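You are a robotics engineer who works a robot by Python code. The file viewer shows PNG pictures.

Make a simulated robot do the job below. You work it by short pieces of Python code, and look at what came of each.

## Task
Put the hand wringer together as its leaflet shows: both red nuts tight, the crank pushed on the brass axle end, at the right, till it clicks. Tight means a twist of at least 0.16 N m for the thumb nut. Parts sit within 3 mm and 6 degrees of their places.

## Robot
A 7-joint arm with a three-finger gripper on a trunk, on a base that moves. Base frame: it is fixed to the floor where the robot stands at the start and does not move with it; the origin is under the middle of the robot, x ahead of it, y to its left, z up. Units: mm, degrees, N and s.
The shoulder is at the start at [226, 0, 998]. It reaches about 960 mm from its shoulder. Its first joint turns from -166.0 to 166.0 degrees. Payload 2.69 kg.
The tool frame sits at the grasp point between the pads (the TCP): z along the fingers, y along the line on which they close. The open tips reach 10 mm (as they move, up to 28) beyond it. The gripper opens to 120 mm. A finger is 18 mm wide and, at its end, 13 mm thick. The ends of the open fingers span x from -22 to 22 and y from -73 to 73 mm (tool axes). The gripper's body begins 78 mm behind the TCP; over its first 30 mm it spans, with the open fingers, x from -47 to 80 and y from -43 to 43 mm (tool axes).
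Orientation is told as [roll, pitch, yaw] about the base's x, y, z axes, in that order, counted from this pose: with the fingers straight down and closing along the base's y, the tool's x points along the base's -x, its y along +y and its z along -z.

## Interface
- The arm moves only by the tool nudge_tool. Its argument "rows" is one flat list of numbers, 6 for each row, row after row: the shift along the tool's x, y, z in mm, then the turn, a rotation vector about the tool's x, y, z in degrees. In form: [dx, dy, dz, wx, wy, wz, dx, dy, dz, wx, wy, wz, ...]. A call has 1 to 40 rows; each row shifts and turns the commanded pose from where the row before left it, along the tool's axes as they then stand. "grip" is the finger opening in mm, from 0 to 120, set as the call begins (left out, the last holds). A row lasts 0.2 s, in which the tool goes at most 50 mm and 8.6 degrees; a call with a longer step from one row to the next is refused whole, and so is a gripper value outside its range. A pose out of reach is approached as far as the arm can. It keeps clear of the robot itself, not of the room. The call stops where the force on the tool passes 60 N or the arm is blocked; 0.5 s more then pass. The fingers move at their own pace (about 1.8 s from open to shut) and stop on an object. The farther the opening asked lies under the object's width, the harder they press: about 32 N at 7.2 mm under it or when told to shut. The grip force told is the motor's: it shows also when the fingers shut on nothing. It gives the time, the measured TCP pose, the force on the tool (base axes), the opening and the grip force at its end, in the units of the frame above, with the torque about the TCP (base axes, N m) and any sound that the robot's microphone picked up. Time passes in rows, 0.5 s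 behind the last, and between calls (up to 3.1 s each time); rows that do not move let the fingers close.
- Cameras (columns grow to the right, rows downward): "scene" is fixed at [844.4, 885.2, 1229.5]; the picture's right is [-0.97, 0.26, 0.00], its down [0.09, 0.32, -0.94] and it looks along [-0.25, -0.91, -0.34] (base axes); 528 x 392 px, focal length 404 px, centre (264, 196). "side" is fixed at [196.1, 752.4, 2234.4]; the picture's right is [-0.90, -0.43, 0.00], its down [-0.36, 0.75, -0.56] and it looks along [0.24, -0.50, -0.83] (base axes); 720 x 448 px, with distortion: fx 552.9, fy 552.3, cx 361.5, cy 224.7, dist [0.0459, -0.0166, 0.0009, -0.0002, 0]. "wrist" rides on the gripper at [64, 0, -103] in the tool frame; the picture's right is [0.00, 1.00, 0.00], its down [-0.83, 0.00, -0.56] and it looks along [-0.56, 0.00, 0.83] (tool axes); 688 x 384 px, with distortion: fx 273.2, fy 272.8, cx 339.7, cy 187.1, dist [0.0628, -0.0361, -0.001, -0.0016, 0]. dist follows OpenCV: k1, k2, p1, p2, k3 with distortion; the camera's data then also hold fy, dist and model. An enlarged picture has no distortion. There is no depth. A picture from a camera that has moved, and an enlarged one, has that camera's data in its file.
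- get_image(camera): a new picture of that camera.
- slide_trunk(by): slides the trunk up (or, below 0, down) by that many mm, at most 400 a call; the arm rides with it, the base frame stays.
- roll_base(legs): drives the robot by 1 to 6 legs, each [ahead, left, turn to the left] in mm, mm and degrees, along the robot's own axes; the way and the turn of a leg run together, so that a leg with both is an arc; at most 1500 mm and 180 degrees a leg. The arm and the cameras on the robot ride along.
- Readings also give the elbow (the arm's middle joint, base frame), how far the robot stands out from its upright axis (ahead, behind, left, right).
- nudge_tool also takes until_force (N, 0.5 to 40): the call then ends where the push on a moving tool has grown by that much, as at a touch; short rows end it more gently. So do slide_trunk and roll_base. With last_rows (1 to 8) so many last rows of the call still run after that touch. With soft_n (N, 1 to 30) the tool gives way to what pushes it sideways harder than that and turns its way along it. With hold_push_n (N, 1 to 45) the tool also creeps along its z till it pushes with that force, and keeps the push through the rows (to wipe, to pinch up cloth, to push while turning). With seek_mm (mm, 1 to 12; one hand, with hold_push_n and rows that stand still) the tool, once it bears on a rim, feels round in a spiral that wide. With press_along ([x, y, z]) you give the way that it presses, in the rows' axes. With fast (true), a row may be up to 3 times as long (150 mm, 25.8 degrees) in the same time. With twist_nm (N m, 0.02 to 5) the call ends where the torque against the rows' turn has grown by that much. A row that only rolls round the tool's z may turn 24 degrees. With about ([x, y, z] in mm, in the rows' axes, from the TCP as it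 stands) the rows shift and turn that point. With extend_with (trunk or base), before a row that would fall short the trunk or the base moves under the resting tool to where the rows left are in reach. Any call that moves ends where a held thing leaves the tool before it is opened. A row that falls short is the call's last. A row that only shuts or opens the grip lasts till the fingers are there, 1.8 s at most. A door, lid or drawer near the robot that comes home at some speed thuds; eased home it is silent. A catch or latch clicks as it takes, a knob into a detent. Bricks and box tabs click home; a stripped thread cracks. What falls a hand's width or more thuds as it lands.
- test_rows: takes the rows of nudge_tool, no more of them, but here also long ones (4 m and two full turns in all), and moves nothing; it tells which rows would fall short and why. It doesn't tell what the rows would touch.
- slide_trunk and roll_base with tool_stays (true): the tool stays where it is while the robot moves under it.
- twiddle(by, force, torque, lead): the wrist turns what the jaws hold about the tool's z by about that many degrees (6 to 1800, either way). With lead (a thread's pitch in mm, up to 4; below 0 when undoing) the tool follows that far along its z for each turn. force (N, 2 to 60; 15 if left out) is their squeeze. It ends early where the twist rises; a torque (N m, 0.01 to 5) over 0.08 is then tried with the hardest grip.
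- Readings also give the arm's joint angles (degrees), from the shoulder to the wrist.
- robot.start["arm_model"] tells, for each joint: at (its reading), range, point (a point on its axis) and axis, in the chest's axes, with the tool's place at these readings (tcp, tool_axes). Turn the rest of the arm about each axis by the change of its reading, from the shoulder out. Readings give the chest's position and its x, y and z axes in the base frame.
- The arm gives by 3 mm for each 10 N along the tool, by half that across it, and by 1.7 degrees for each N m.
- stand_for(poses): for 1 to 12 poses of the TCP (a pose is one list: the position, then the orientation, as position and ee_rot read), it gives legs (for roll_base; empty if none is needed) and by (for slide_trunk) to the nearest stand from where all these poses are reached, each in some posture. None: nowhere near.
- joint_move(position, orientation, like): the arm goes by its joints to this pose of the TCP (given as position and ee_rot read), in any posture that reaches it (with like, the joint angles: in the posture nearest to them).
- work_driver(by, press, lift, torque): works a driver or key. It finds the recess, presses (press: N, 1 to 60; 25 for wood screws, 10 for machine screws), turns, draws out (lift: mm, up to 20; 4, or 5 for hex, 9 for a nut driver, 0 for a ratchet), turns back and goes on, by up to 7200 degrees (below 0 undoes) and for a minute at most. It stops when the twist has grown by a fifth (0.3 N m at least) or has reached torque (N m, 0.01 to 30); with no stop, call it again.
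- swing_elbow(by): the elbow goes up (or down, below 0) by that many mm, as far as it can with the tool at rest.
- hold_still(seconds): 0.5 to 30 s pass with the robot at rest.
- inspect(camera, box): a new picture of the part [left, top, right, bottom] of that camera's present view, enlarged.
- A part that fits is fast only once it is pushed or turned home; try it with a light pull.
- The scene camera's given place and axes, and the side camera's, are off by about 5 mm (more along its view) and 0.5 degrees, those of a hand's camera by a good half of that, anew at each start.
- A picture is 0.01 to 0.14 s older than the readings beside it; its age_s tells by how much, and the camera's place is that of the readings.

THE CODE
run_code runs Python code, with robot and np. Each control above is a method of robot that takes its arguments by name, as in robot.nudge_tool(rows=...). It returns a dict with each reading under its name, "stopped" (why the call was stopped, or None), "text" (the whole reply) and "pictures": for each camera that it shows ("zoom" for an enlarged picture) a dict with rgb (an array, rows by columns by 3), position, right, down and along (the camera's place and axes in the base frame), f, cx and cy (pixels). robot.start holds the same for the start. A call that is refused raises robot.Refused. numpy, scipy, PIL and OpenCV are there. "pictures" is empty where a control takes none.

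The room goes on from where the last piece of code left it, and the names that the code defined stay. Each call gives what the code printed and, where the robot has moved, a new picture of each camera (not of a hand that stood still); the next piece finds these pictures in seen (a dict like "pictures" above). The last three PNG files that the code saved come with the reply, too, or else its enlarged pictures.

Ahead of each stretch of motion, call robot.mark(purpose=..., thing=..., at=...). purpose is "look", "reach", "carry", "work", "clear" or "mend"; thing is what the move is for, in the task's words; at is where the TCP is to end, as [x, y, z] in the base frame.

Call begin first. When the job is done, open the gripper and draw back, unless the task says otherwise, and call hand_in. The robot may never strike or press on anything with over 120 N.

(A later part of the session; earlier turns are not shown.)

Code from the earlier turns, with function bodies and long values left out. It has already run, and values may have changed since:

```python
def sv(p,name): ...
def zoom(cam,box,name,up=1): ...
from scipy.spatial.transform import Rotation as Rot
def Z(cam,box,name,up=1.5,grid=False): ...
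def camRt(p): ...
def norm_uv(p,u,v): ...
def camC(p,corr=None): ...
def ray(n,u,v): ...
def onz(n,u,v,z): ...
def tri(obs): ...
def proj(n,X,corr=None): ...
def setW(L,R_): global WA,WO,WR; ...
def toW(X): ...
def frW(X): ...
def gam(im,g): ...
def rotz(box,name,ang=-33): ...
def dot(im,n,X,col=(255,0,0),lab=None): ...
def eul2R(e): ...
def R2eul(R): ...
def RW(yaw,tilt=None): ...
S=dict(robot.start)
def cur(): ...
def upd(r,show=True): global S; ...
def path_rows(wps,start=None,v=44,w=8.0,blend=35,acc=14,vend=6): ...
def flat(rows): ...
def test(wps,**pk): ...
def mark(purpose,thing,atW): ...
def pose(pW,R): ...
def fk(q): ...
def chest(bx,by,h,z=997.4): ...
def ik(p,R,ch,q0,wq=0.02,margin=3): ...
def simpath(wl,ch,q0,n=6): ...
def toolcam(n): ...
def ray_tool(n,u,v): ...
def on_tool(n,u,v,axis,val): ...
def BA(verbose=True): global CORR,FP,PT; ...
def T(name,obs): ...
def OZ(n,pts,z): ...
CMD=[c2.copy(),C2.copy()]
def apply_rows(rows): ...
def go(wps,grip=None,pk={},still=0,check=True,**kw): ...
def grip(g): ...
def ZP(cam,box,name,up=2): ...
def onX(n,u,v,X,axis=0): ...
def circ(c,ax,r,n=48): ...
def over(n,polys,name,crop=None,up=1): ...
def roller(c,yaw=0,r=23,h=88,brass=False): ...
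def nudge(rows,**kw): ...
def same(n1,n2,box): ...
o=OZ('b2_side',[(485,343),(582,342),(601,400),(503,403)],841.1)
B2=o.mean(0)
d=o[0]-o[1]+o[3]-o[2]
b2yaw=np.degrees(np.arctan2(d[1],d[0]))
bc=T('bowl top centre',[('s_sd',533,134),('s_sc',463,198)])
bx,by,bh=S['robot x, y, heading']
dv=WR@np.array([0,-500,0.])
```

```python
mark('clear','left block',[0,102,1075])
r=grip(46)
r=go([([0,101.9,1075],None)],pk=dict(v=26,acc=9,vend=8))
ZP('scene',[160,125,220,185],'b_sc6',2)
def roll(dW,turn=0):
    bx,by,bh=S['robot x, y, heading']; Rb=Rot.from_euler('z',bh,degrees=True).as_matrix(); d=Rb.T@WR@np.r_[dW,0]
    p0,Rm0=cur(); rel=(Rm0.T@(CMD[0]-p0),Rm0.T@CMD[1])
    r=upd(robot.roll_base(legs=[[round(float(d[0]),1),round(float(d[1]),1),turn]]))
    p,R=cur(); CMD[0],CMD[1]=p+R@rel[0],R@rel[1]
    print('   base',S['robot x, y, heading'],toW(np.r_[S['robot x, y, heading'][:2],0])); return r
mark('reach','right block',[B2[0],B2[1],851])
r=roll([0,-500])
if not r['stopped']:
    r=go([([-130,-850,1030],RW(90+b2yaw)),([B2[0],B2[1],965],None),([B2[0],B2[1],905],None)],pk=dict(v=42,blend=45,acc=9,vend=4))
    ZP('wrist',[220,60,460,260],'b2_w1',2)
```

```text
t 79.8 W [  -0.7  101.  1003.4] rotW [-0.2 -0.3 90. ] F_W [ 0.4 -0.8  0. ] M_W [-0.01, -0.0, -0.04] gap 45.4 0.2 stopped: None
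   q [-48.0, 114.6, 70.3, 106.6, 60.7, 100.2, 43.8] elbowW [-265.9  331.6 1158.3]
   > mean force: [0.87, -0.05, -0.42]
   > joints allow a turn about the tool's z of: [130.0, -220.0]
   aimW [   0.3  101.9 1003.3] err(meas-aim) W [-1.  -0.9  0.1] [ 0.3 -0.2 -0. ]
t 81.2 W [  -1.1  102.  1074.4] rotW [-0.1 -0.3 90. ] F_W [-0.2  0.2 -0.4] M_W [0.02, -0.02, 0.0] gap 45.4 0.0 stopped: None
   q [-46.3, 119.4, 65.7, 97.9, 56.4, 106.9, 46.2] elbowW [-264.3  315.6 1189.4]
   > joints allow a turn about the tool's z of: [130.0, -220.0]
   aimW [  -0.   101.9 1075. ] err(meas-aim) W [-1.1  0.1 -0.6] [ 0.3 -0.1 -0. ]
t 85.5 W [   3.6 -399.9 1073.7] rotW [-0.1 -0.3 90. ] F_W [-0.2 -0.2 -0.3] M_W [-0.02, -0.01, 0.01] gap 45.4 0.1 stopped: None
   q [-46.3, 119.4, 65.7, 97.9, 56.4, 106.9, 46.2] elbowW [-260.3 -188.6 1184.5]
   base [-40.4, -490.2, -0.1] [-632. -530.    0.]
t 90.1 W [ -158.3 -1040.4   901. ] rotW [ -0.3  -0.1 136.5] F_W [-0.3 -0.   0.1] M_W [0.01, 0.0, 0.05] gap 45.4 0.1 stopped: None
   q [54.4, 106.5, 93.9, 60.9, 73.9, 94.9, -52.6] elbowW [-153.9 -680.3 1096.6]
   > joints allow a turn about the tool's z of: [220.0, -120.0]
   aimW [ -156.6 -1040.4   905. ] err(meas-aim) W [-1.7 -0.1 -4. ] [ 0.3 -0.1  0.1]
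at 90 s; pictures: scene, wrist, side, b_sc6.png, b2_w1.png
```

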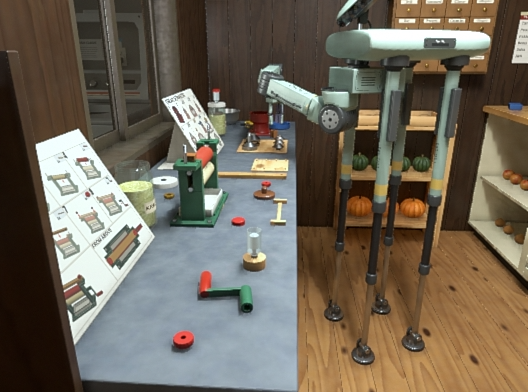

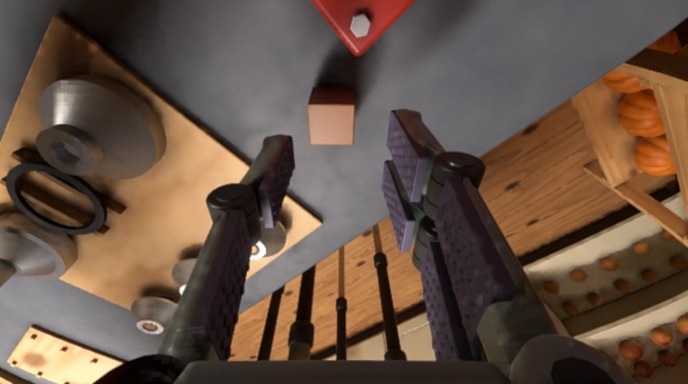

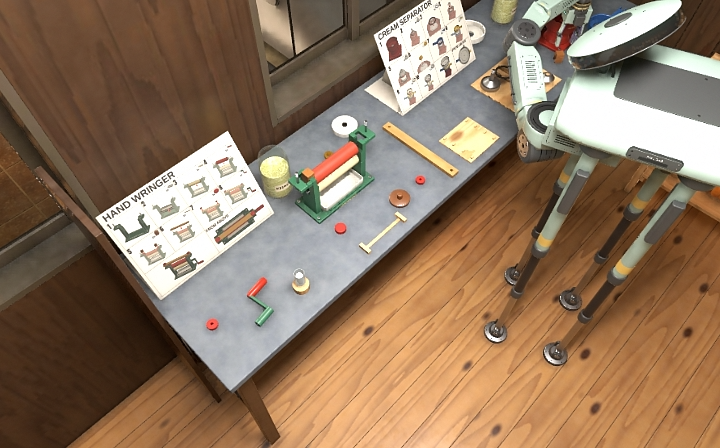

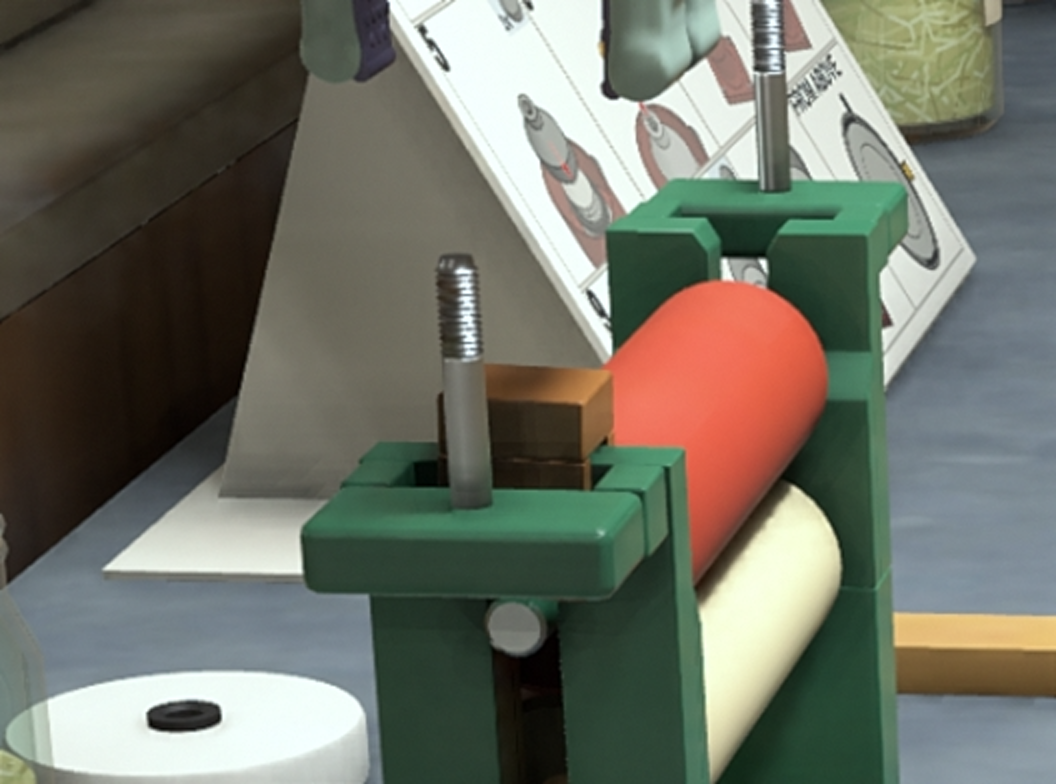

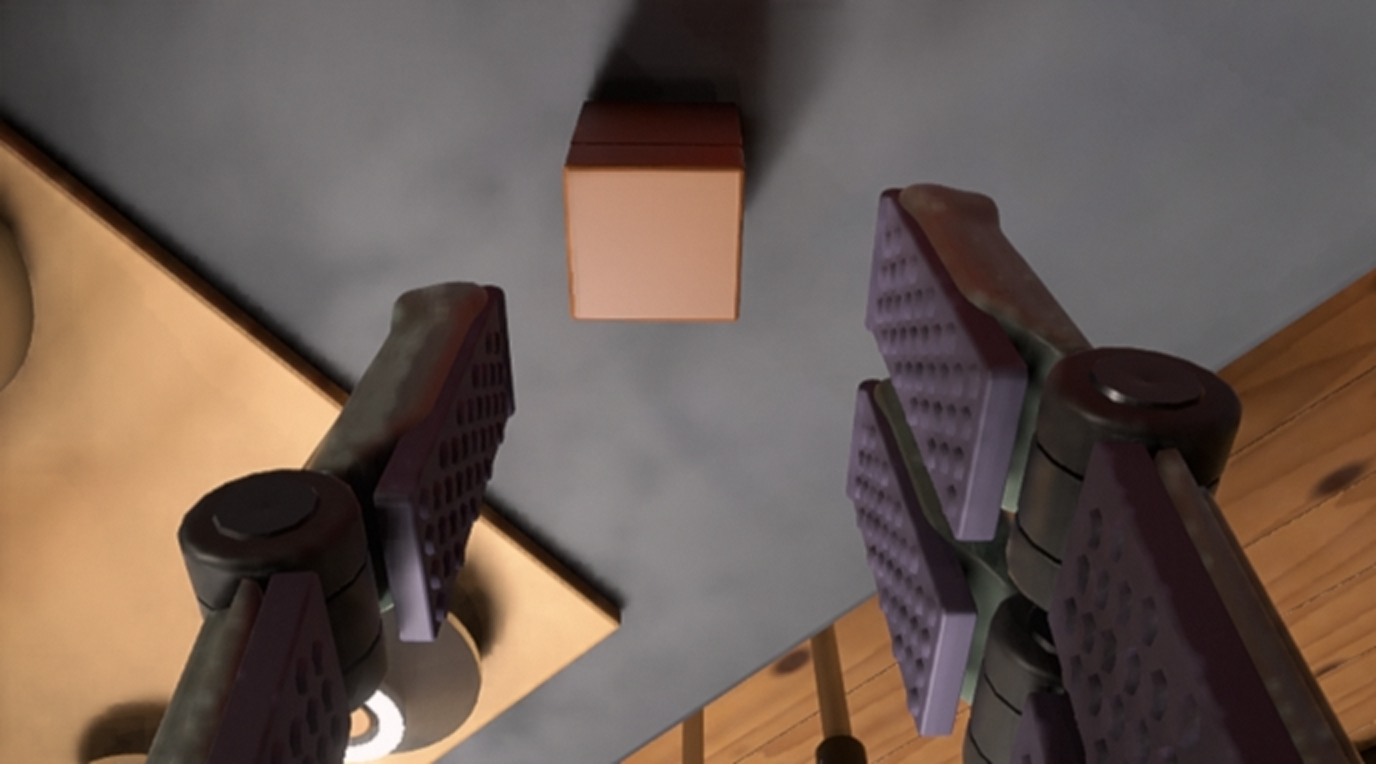

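```python
o=OZ('b2_w1',[(566,166),(745,167),(739,320),(573,319)],841.1); c=o.mean(0); d=o[0]-o[1]+o[3]-o[2]; print(c,np.degrees(np.arctan2(d[1],d[0])),np.linalg.norm(d)/2)
o1=OZ('b_w1',[(586,155),(761,159),(753,309),(590,307)],841.1); print(np.linalg.norm(o1[0]-o1[1]+o1[3]-o1[2])/2)
assert np.linalg.norm((c-B2)[:2])<5
r=go([([c[0]+1.2,c[1],853],RW(90+b2yaw))],pk=dict(v=16,acc=6,vend=3))
ZP('wrist',[220,60,460,260],'b2_w2',2)
```

```text
[[-136.2, -1036.1], [-154.6, -1055.8], [-172.9, -1038.5], [-154.3, -1018.7]]
[ -154.5 -1037.3   841.1] 46.88438490909602 27.068572598200156
[[-204.3, 571.4], [-231.0, 576.5], [-226.6, 601.4], [-199.5, 596.4]]
27.35432014633522
t 91.8 W [ -155.2 -1036.1   848.8] rotW [ -0.3  -0.1 136.5] F_W [ 0.4 -0.3  0.4] M_W [-0.02, -0.02, -0.03] gap 45.4 0.0 stopped: None
   q [52.5, 102.8, 95.9, 64.9, 76.0, 90.5, -54.0] elbowW [-141.  -676.2 1073.6]
   > joints allow a turn about the tool's z of: [220.0, -120.0]
   aimW [ -153.3 -1037.3   853. ] err(meas-aim) W [-1.9  1.2 -4.2] [ 0.3 -0.1  0.1]
at 92 s; pictures: scene, wrist, side, b2_w2.png
```

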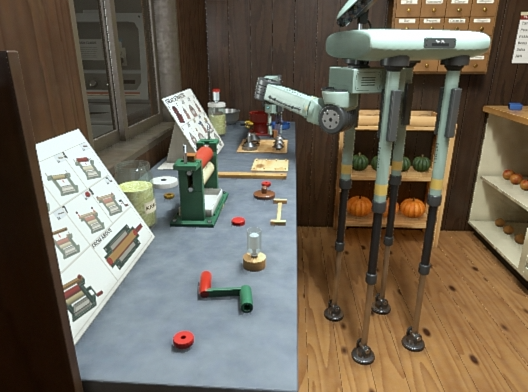

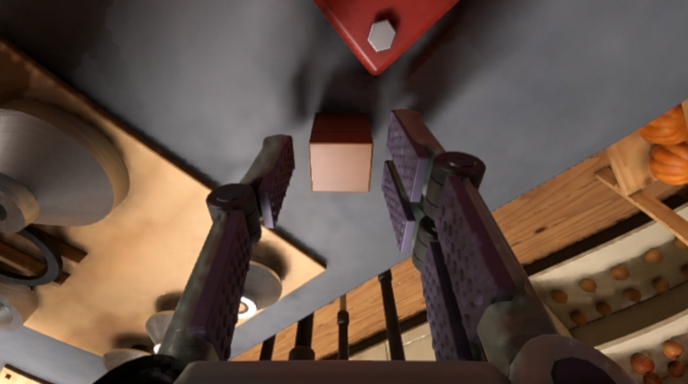

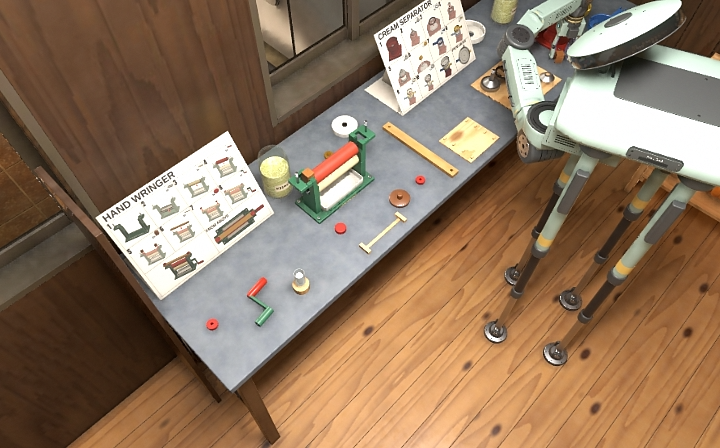

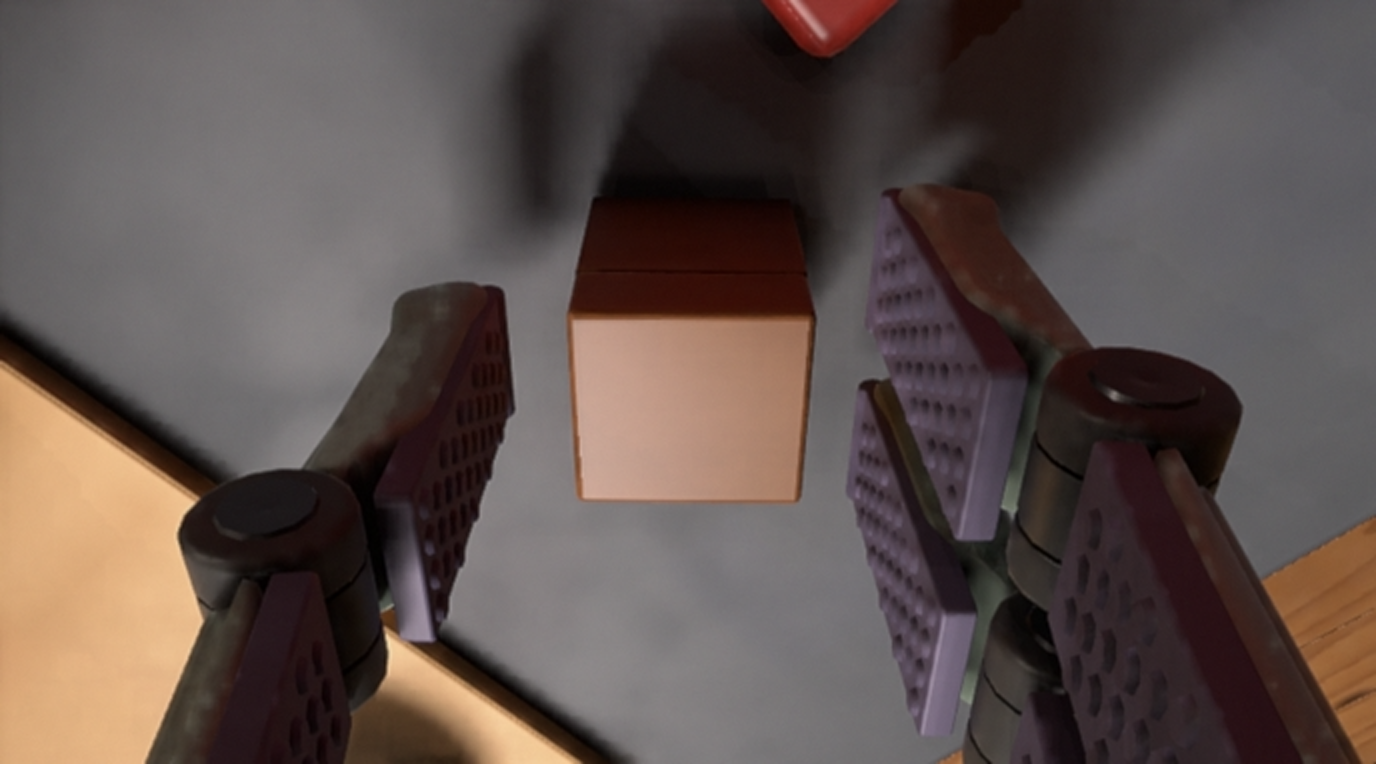

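```python
r=grip(18)
ZP('wrist',[220,60,460,260],'b2_w2',2)
mark('carry','right block',[0,-102,1003])
p=toW(CMD[0])
r=go([([p[0],p[1]+2,882],None)],pk=dict(v=12,acc=5,vend=5))
ZP('wrist',[220,60,460,260],'b2_w3',2); s=same('b2_w2','b2_w3',(600,180,780,510)); print(s)
if abs(s[0])<=3 and not r['stopped'] and r['finger_gap']>25:
    r=go([([-150,-980,980],RW(128)),([-100,-602,1044],RW(90))],pk=dict(v=38,blend=45,acc=8,vend=5))
    if r and not r['stopped']:
        r=roll([0,500])
        r=go([([0,-102.3,1044],RW(90)),([0,-102.3,1033],None)],pk=dict(v=25,blend=10,acc=7,vend=3))
        ZP('wrist',[220,60,460,260],'b2_w4',2)
        ZP('scene',[180,110,240,170],'b2_sc4',2)
        ZP('side',[330,100,390,160],'b2_sd4',1.5)
```

```text
t 92.7 W [ -155.2 -1036.1   848.8] rotW [ -0.3  -0.1 136.5] F_W [0.4 0.1 0. ] M_W [0.01, -0.02, -0.03] gap 27.7 31.4 stopped: None
   q [52.5, 102.8, 95.9, 65.0, 76.0, 90.5, -54.0] elbowW [-141.  -676.2 1073.6]
   > mean force: [-0.05, -0.03, -0.12]
   > joints allow a turn about the tool's z of: [220.0, -120.0]
   aimW [ -153.3 -1037.3   853. ] err(meas-aim) W [-1.9  1.2 -4.2] [ 0.3 -0.1  0.1]
t 93.9 W [ -154.1 -1034.9   875.4] rotW [ -0.3  -0.1 136.5] F_W [ 0.4 -0.4 -1.6] M_W [0.01, -0.04, 0.01] gap 27.7 31.4 stopped: None
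   q [52.7, 104.9, 94.6, 63.8, 74.7, 92.8, -53.4] elbowW [-144.8 -676.7 1087.2]
   > joints allow a turn about the tool's z of: [220.0, -120.0]
   aimW [ -153.3 -1035.3   882. ] err(meas-aim) W [-0.8  0.3 -6.6] [ 0.3 -0.1  0.1]
(np.int64(0), 0.7800902128219604)
t 97.8 W [-100.5 -601.2 1041.7] rotW [-0.3 -0.3 90. ] F_W [-0.   0.3 -0.6] M_W [-0.03, 0.01, 0.01] gap 27.7 31.5 stopped: None
   q [-20.4, 111.5, 57.1, 115.2, 55.4, 107.8, 2.7] elbowW [-147.8 -267.8 1150.5]
   > joints allow a turn about the tool's z of: [170.0, -180.0]
   aimW [-100. -602. 1044.] err(meas-aim) W [-0.5  0.8 -2.3] [ 0.3 -0.3 -0. ]
t 102.2 W [ -95.9 -107.4 1040.4] rotW [-0.3 -0.4 89.7] F_W [ 0.4  0.4 -1.6] M_W [0.03, 0.01, 0.01] gap 27.7 31.7 stopped: None
   q [-20.3, 111.5, 57.2, 115.1, 55.4, 107.9, 2.7] elbowW [-143.   227.6 1147.8]
   base [131.7, -21.7, -0.2] [-625.  -31.    0.]
t 104.0 W [   0.6 -100.7 1030.8] rotW [-0.3 -0.4 89.7] F_W [-0.2  0.2 -1.4] M_W [0.02, 0.02, 0.01] gap 27.7 31.7 stopped: None
   q [-16.4, 109.5, 64.6, 101.1, 65.0, 109.7, 15.9] elbowW [-122.4  210.5 1133.2]
   > joints allow a turn about the tool's z of: [150.0, -190.0]
   aimW [   0.  -102.3 1033. ] err(meas-aim) W [ 0.6  1.6 -2.2] [ 0.4 -0.3 -0.3]
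at 104 s; pictures: scene, wrist, side, b2_w4.png, b2_sc4.png, b2_sd4.png
```

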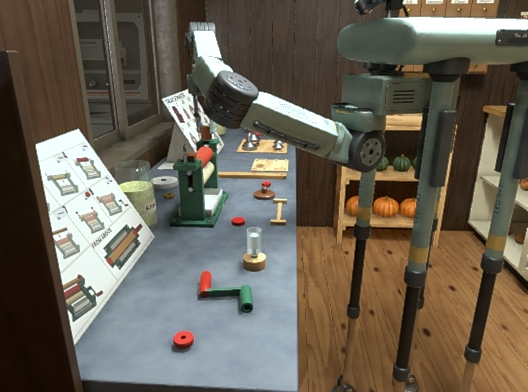

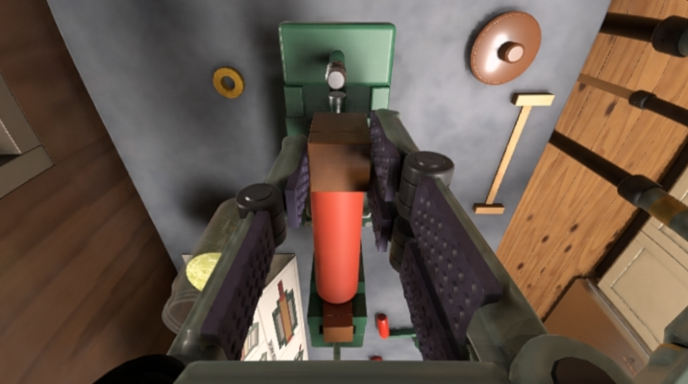

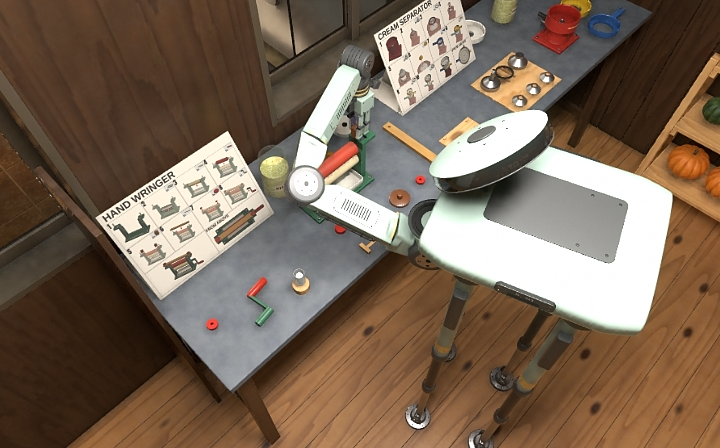

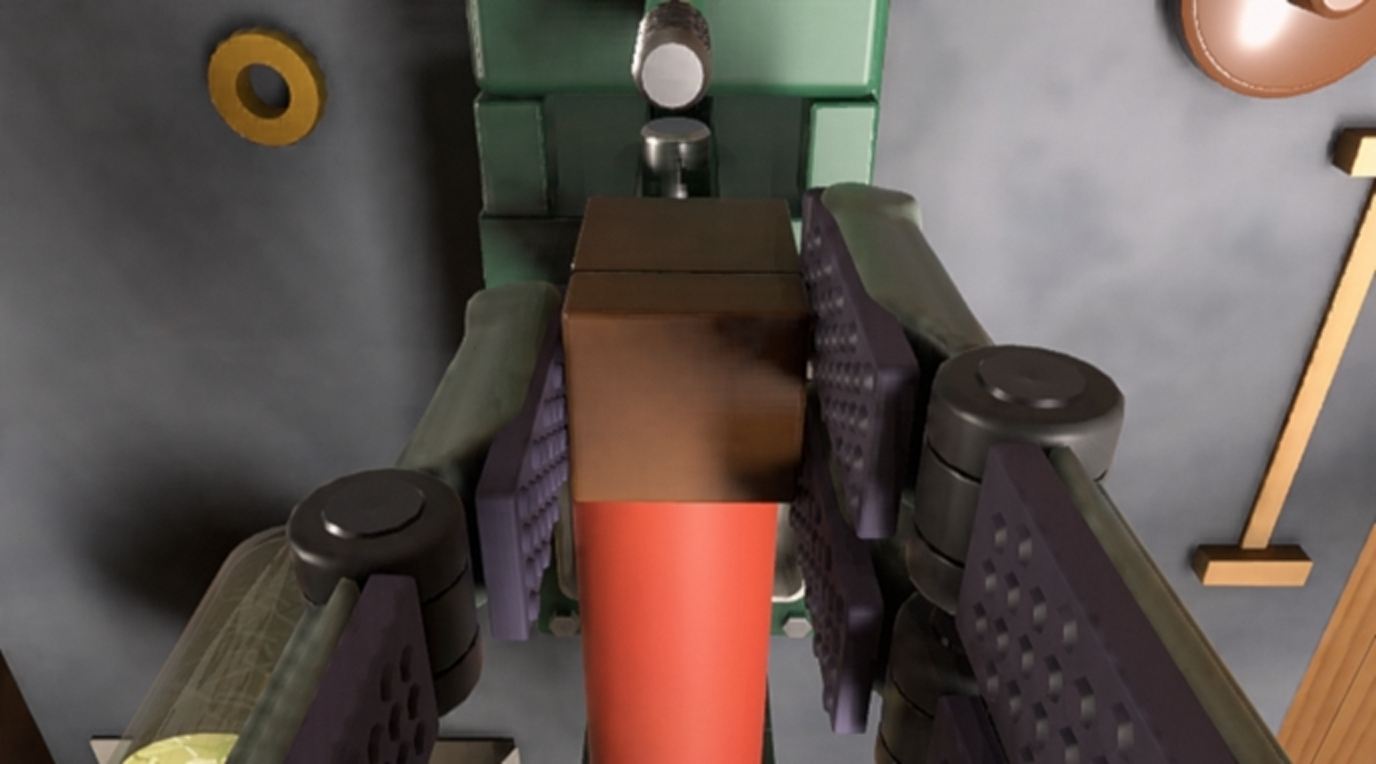

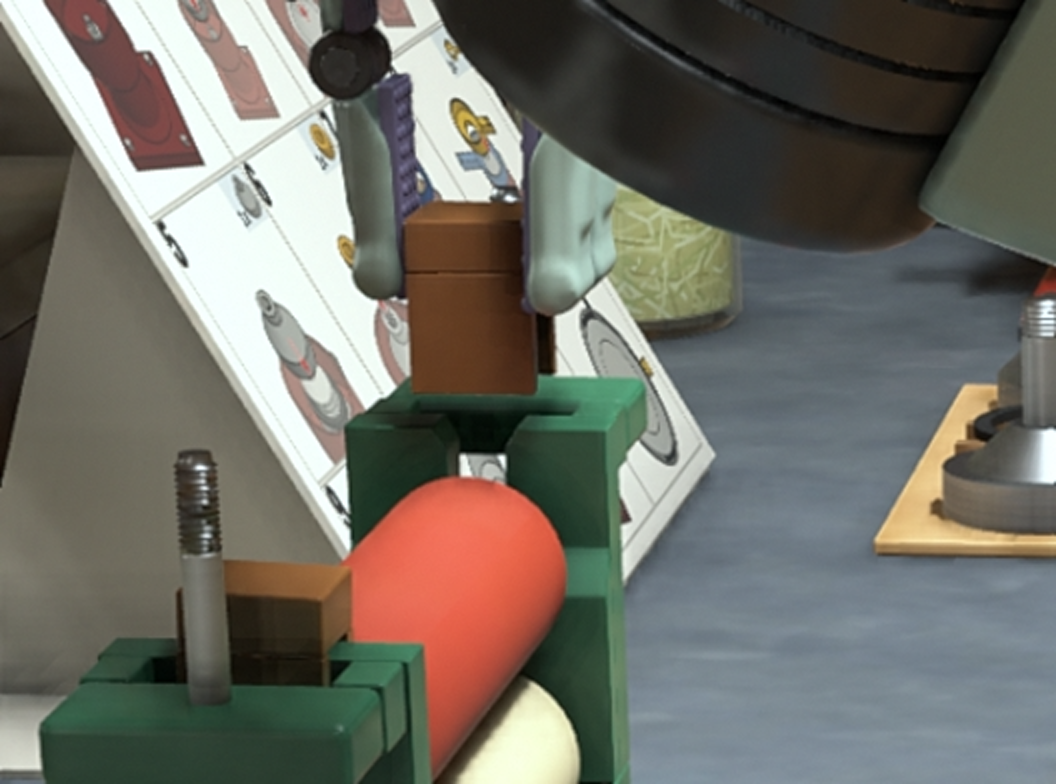

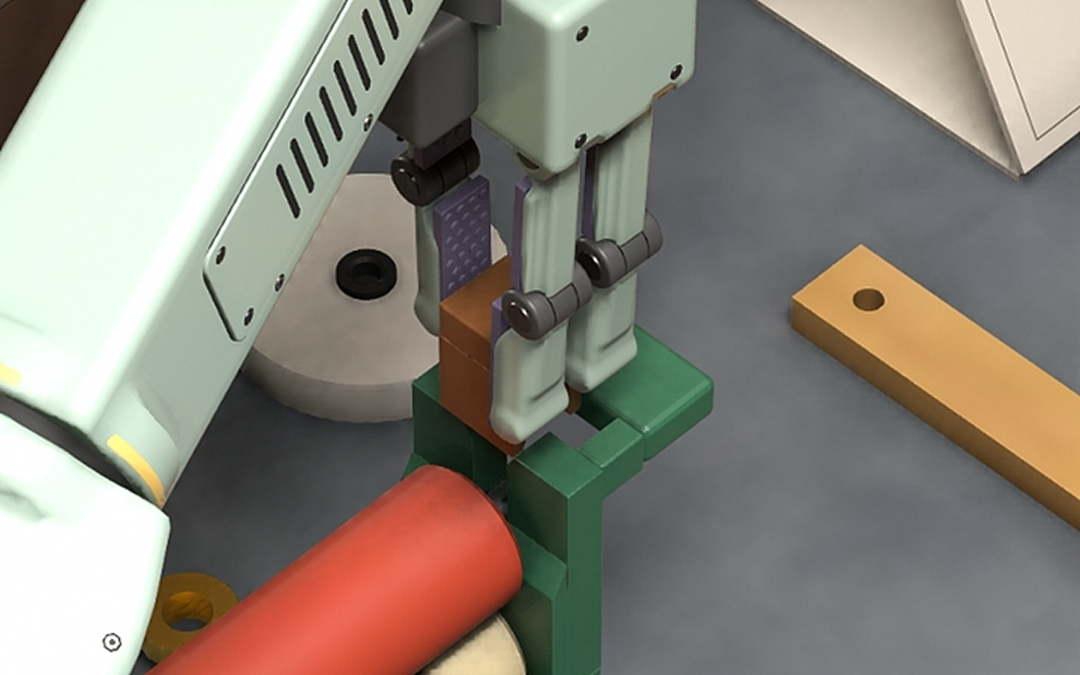

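```python
bz=T('block bottom inner back',[('b2_sd4',441,403),('b2_sc4',413,391)])
T('block bottom inner front',[('b2_sd4',513,456),('b2_sc4',535,394)])
T('block bottom outer front',[('b2_sd4',579,408),('b2_sc4',555,372),('b2_w4',788,199)])
T('block top inner back',[('b2_sd4',440,302),('b2_sc4',404,220),('b2_w4',574,500)])
T('post inner front top',[('b2_sd4',569,497),('b2_sc4',605,432)])
T('post inner back top',[('b2_sd4',415,380),('b2_sc4',346,426)])
T('post outer front top',[('b2_sd4',603,468),('b2_sc4',618,419)])
print('wrist: post outer edge'); OZ('b2_w4',[(481,218),(570,219),(800,221)],977.6)
print('ear'); OZ('b2_w4',[(477,97),(879,101),(542,100),(811,103)],977.6)
print('stud'); OZ('b2_w4',[(672,75)],1023.9)
print('block bottom outer'); OZ('b2_w4',[(589,197),(788,199)],bz[2])
```

```text
block bottom inner back W [ 12.7 -89.7 987.2] [0.1, 0.1]
block bottom inner front W [-14.7 -89.8 987. ] [0.3, 0.3]
block bottom outer front W [ -14.8 -114.1  987.1] [0.6, 0.3, 0.6]
block top inner back W [  12.9  -89.6 1026. ] [0.4, 0.6, 0.7]
post inner front top W [-29.2 -96.4 977.1] [0.1, 0.1]
post inner back top W [ 30.2 -97.1 977.4] [0.2, 0.2]
post outer front top W [ -29.2 -110.   977.4] [0.6, 0.6]
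wrist: post outer edge
[[30.9, -106.9], [17.4, -106.9], [-17.5, -106.9]]
ear
[[29.7, -124.7], [-27.5, -124.6], [20.4, -124.4], [-17.9, -124.3]]
stud
[[1.4, -138.8]]
block bottom outer
[[13.5, -113.7], [-14.5, -113.6]]
at 104 s; pictures: none, as the robot has not moved
```

```python
r=go([([1.5,-102.3,1030],RW(90.2)),([1.5,-102.3,995],None)],pk=dict(v=3.5,acc=2,vend=2,blend=1),until_force=6)
ZP('scene',[180,110,240,170],'b2_sc5',2)
ZP('side',[330,100,390,160],'b2_sd5',1.5)
```

```text
t 106.8 W [   0.7 -102.  1003.4] rotW [-0.3 -0.3 90.4] F_W [ 1.  -0.4  0.5] M_W [-0.05, 0.02, 0.01] gap 27.7 31.7 stopped: stopped in row 11: the force on the tool changed by as much as was asked; the commanded pose now lies on the row's line, as far along as the tool got
   q [-18.3, 110.0, 68.4, 103.8, 65.0, 104.9, 16.2] elbowW [-126.8  222.6 1131.3]
   > joints allow a turn about the tool's z of: [160.0, -190.0]
   > stopped in row 11: the force on the tool changed by as much as was asked; the commanded pose now lies on the row's line, as far along as the tool got
   aimW [   1.5 -102.3 1003.4] err(meas-aim) W [-0.8  0.3 -0. ] [ 0.3 -0.3  0.2]
at 107 s; pictures: scene, wrist, side, b2_sc5.png, b2_sd5.png
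```

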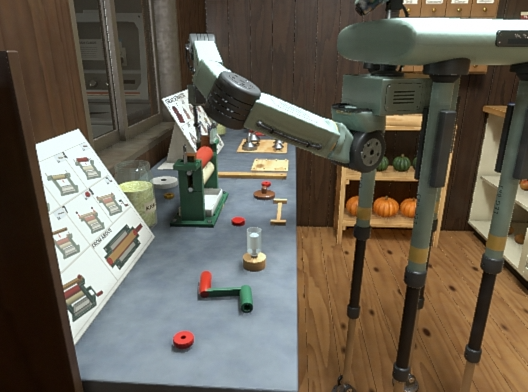

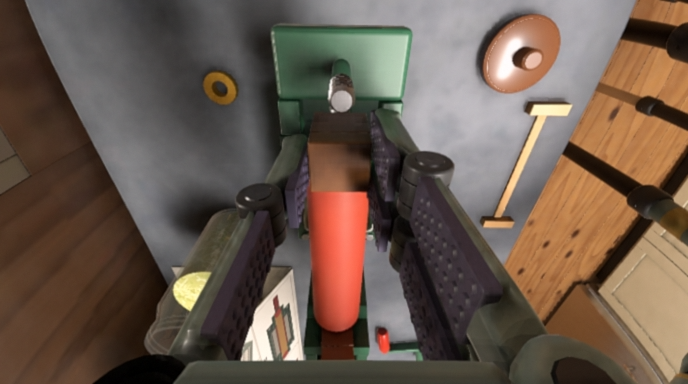

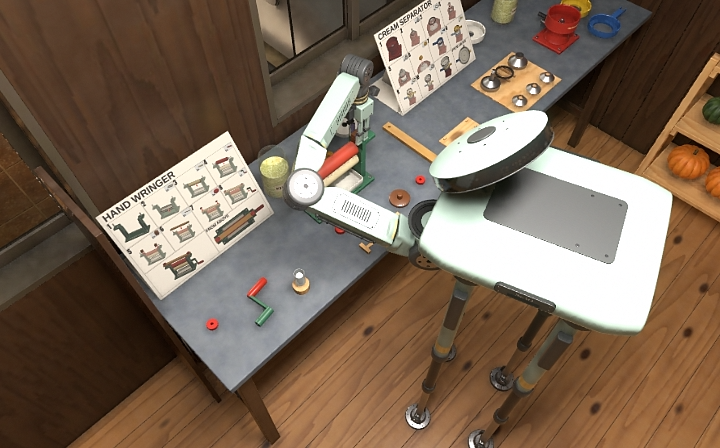

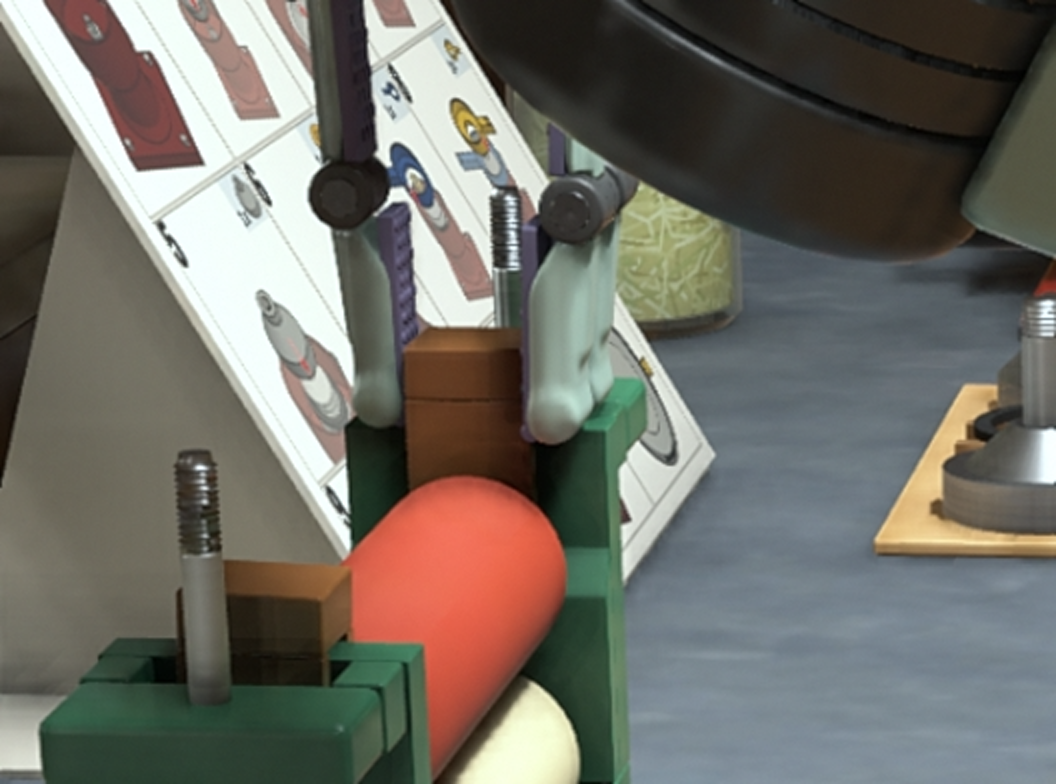

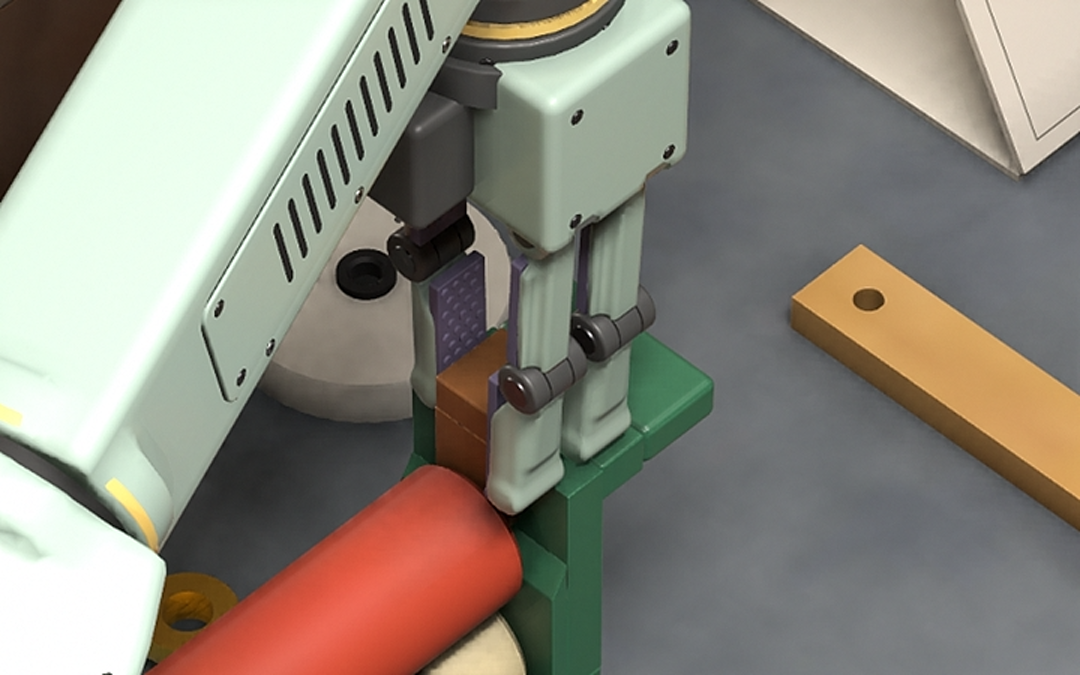

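```python
mark('clear','right block',[0,-102,1040])
r=grip(46)
BAR=toW((PT['barfar']+PT['barnear'])/2); print(BAR)
mark('reach','bar',[BAR[0],BAR[1],830])
r=go([([1,-102.3,1045],None),([-75,-130,1045],RW(75)),([BAR[0],BAR[1],960],RW(0)),([BAR[0],BAR[1],885],None)],pk=dict(v=40,blend=30,acc=9,vend=4))
ZP('wrist',[200,0,480,320],'bar_w1',2)
ZP('scene',[165,125,235,185],'b2_sc6',2)
ZP('side',[380,110,470,185],'bar_sd1',1.5)
```

```text
t 107.4 W [  -0.6 -100.6 1003.4] rotW [-0.3 -0.3 90.4] F_W [ 0.3 -0.6  0.7] M_W [-0.04, -0.01, 0.0] gap 45.5 0.1 stopped: None
   q [-18.4, 109.9, 68.3, 104.0, 64.9, 104.9, 16.0] elbowW [-126.8  222.6 1131.3]
   > mean force: [0.42, 0.08, 0.51]
   > joints allow a turn about the tool's z of: [160.0, -190.0]
   aimW [   1.5 -102.3 1003.4] err(meas-aim) W [-2.1  1.7 -0. ] [ 0.3 -0.3  0.2]
[ -77.9 -323.3  817.3]
t 111.4 W [ -79.6 -320.9  882.4] rotW [ 0.3 -0.5  0.1] F_W [-1.  -0.2  0.5] M_W [-0.02, 0.0, 0.01] gap 45.5 0.0 stopped: None
   q [14.2, 102.6, 82.4, 102.1, 76.5, 95.0, 81.5] elbowW [ -61.4   35.3 1081.8]
   > joints allow a turn about the tool's z of: [90.0, -260.0]
   aimW [ -77.9 -323.3  885. ] err(meas-aim) W [-1.7  2.3 -2.6] [ 0.3 -0.5  0.1]
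at 111 s; pictures: scene, wrist, side, bar_w1.png, b2_sc6.png, bar_sd1.png
```

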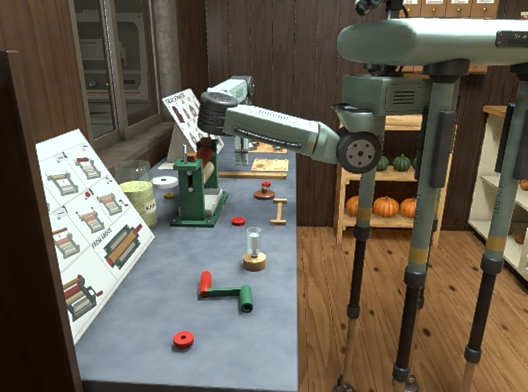

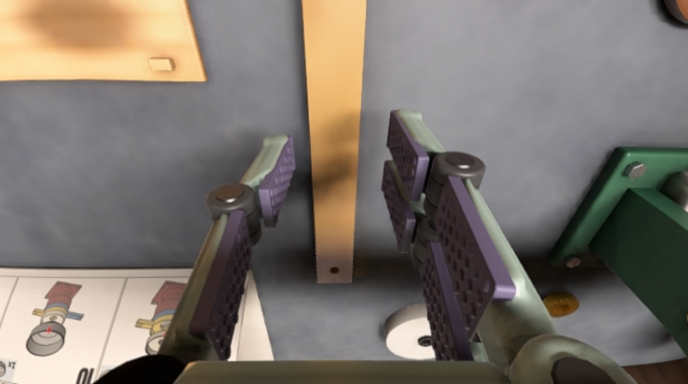

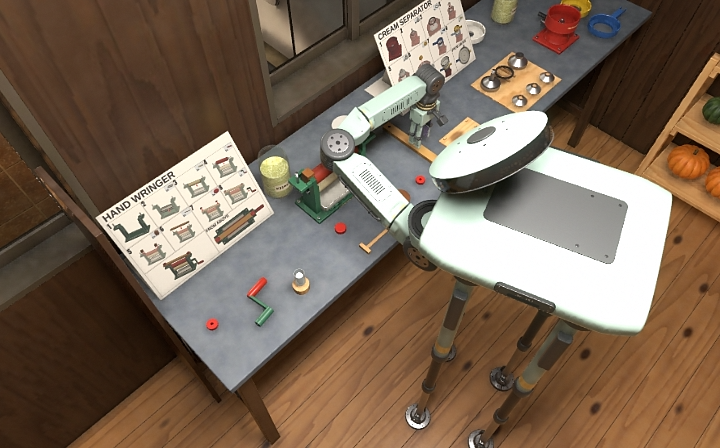

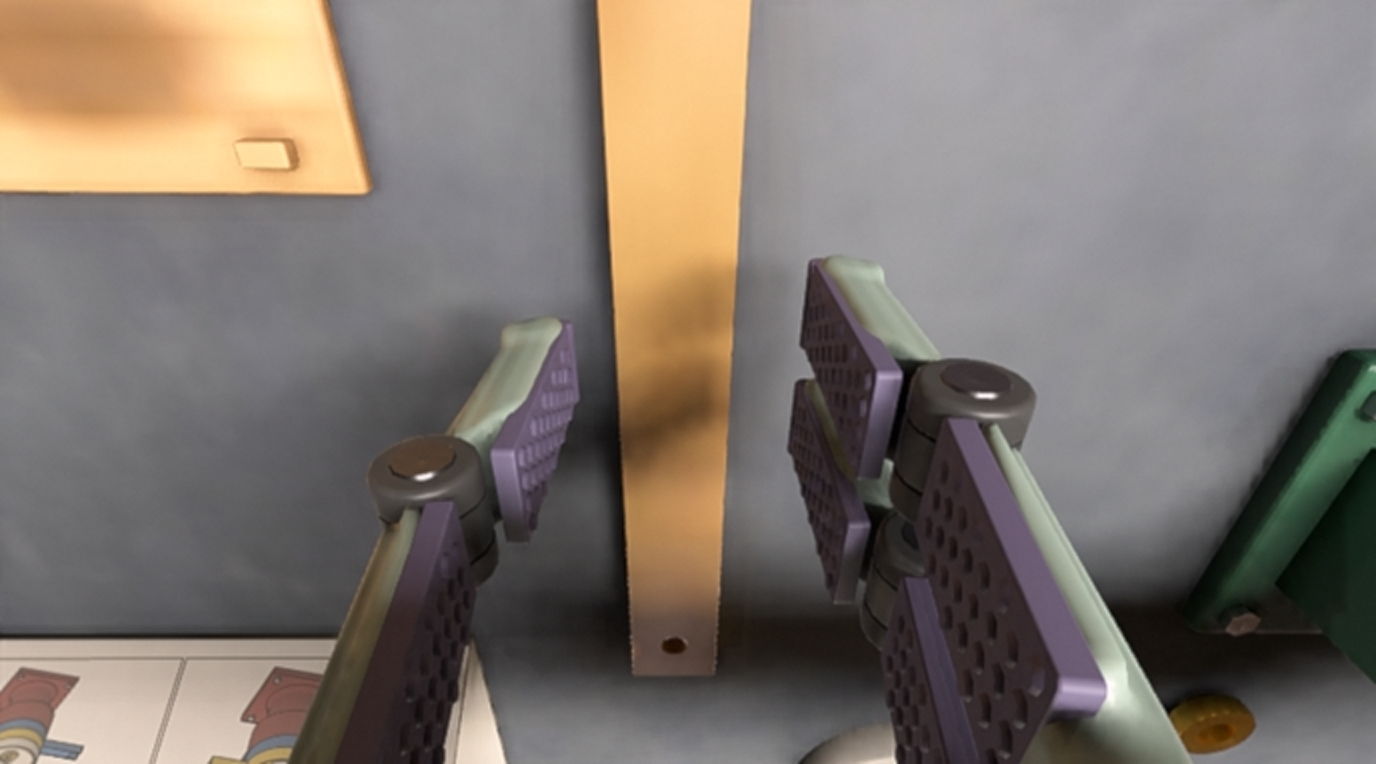

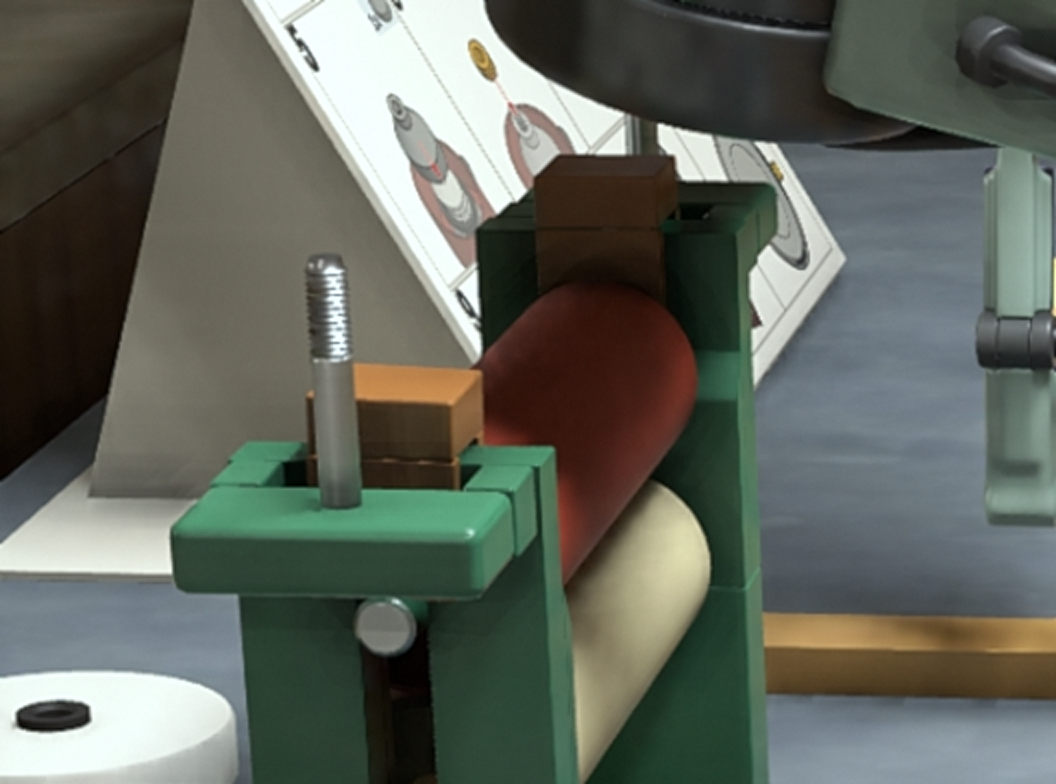

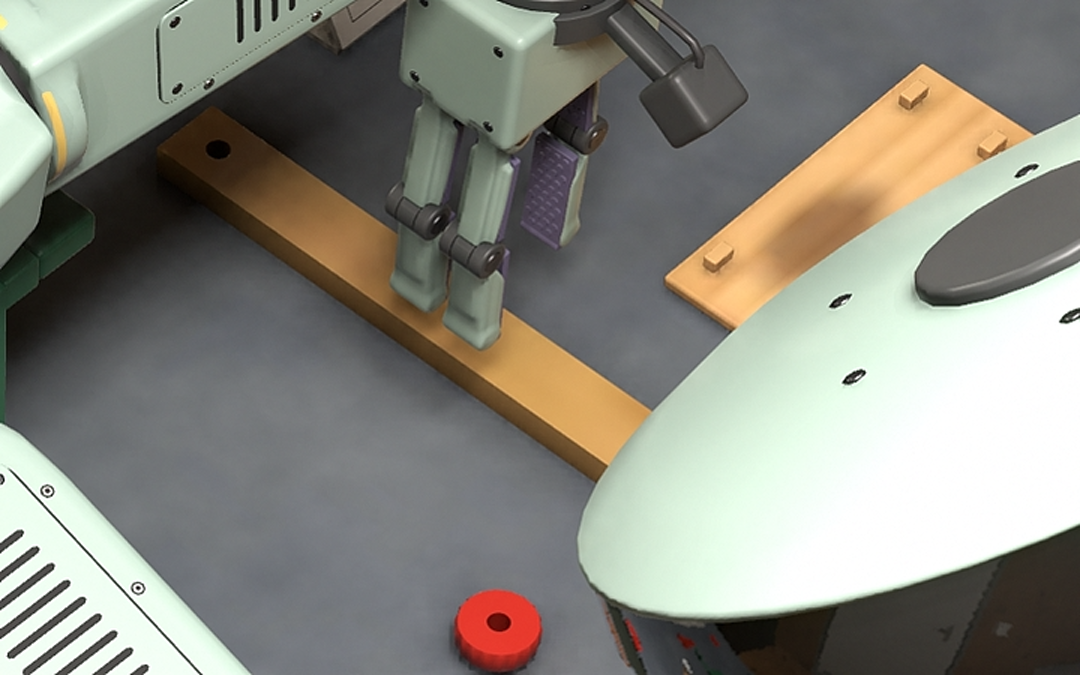

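```python
print('tip z by scene',onX('b2_sc6',1018,524,-292,1))
for zt in (65,67.7):
    print(zt,[on_tool('bar_w1',u,v,2,zt) for u,v in [(598,0),(751,0),(633,675),(716,675),(674,645)]])
OZ('bar_sd1',[(157,145),(213,106),(218,149),(597,458),(648,410)],817.3)
OZ('bar_sd1',[(207,149),(229,149)],817.3)
print('blocks top',onX('b2_sc6',536,176,-89.7,1),onX('b2_sc6',660,177,-89.7,1),onX('b2_sc6',452,405,114.5,1),onX('b2_sc6',309,398,114.5,1))
```

```text
tip z by scene [ -64.6 -292.   857. ]
65 [array([ 59.7, -19.6,  65. ]), array([60.1, 11.8, 65. ]), array([-157.5,  -19.7,   65. ]), array([-157.3,   12.5,   65. ]), array([-139.8,   -3.8,   65. ])]
67.7 [array([ 59.7, -19.8,  67.7]), array([60.1, 12. , 67.7]), array([-161.1,  -20. ,   67.7]), array([-160.9,   12.7,   67.7]), array([-143.1,   -3.8,   67.7])]
[[80.2, -308.5], [78.8, -339.1], [61.8, -323.6], [-145.2, -307.7], [-143.6, -339.0]]
[[64.8, -320.6], [58.7, -326.6]]
blocks top [ 14.1 -89.7 991.4] [-14.  -89.7 991.6] [-15.2 114.5 990.5] [ 12.  114.5 991.3]
at 111 s; pictures: none, as the robot has not moved
```

```python
mark('reach','bar',[BAR[0],BAR[1],830])
r=upd(robot.swing_elbow(by=50))
CMD[0],CMD[1]=cur()
r=go([([-79.3,-324.3,850],RW(0)),([-79.3,-324.3,830],None)],grip=48,pk=dict(v=16,acc=6,vend=3,blend=8))
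ZP('wrist',[200,0,480,340],'bar_w2',2)
ZP('scene',[215,140,275,190],'bar_sc2',2)
```

```text
t 112.4 W [ -79.4 -321.   882.3] rotW [ 0.3 -0.4  0.1] F_W [-0.2 -0.7  0.7] M_W [0.01, 0.03, -0.03] gap 45.5 0.0 stopped: None
   q [13.5, 110.9, 89.2, 102.1, 69.8, 86.7, 83.9] elbowW [ -75.1   40.4 1129.1]
t 114.0 W [ -79.1 -323.8  829. ] rotW [-0.1 -0.   0.1] F_W [ 0.1  1.5 -0.9] M_W [0.0, -0.01, 0.04] gap 47.9 0.0 stopped: None
   q [14.3, 104.9, 91.9, 103.5, 75.9, 84.7, 82.1] elbowW [ -64.    36.  1088.9]
   > joints allow a turn about the tool's z of: [90.0, -260.0]
   aimW [ -79.3 -324.3  830. ] err(meas-aim) W [ 0.2  0.5 -1. ] [-0.1 -0.   0.1]
at 114 s; pictures: scene, wrist, side, bar_w2.png, bar_sc2.png
```

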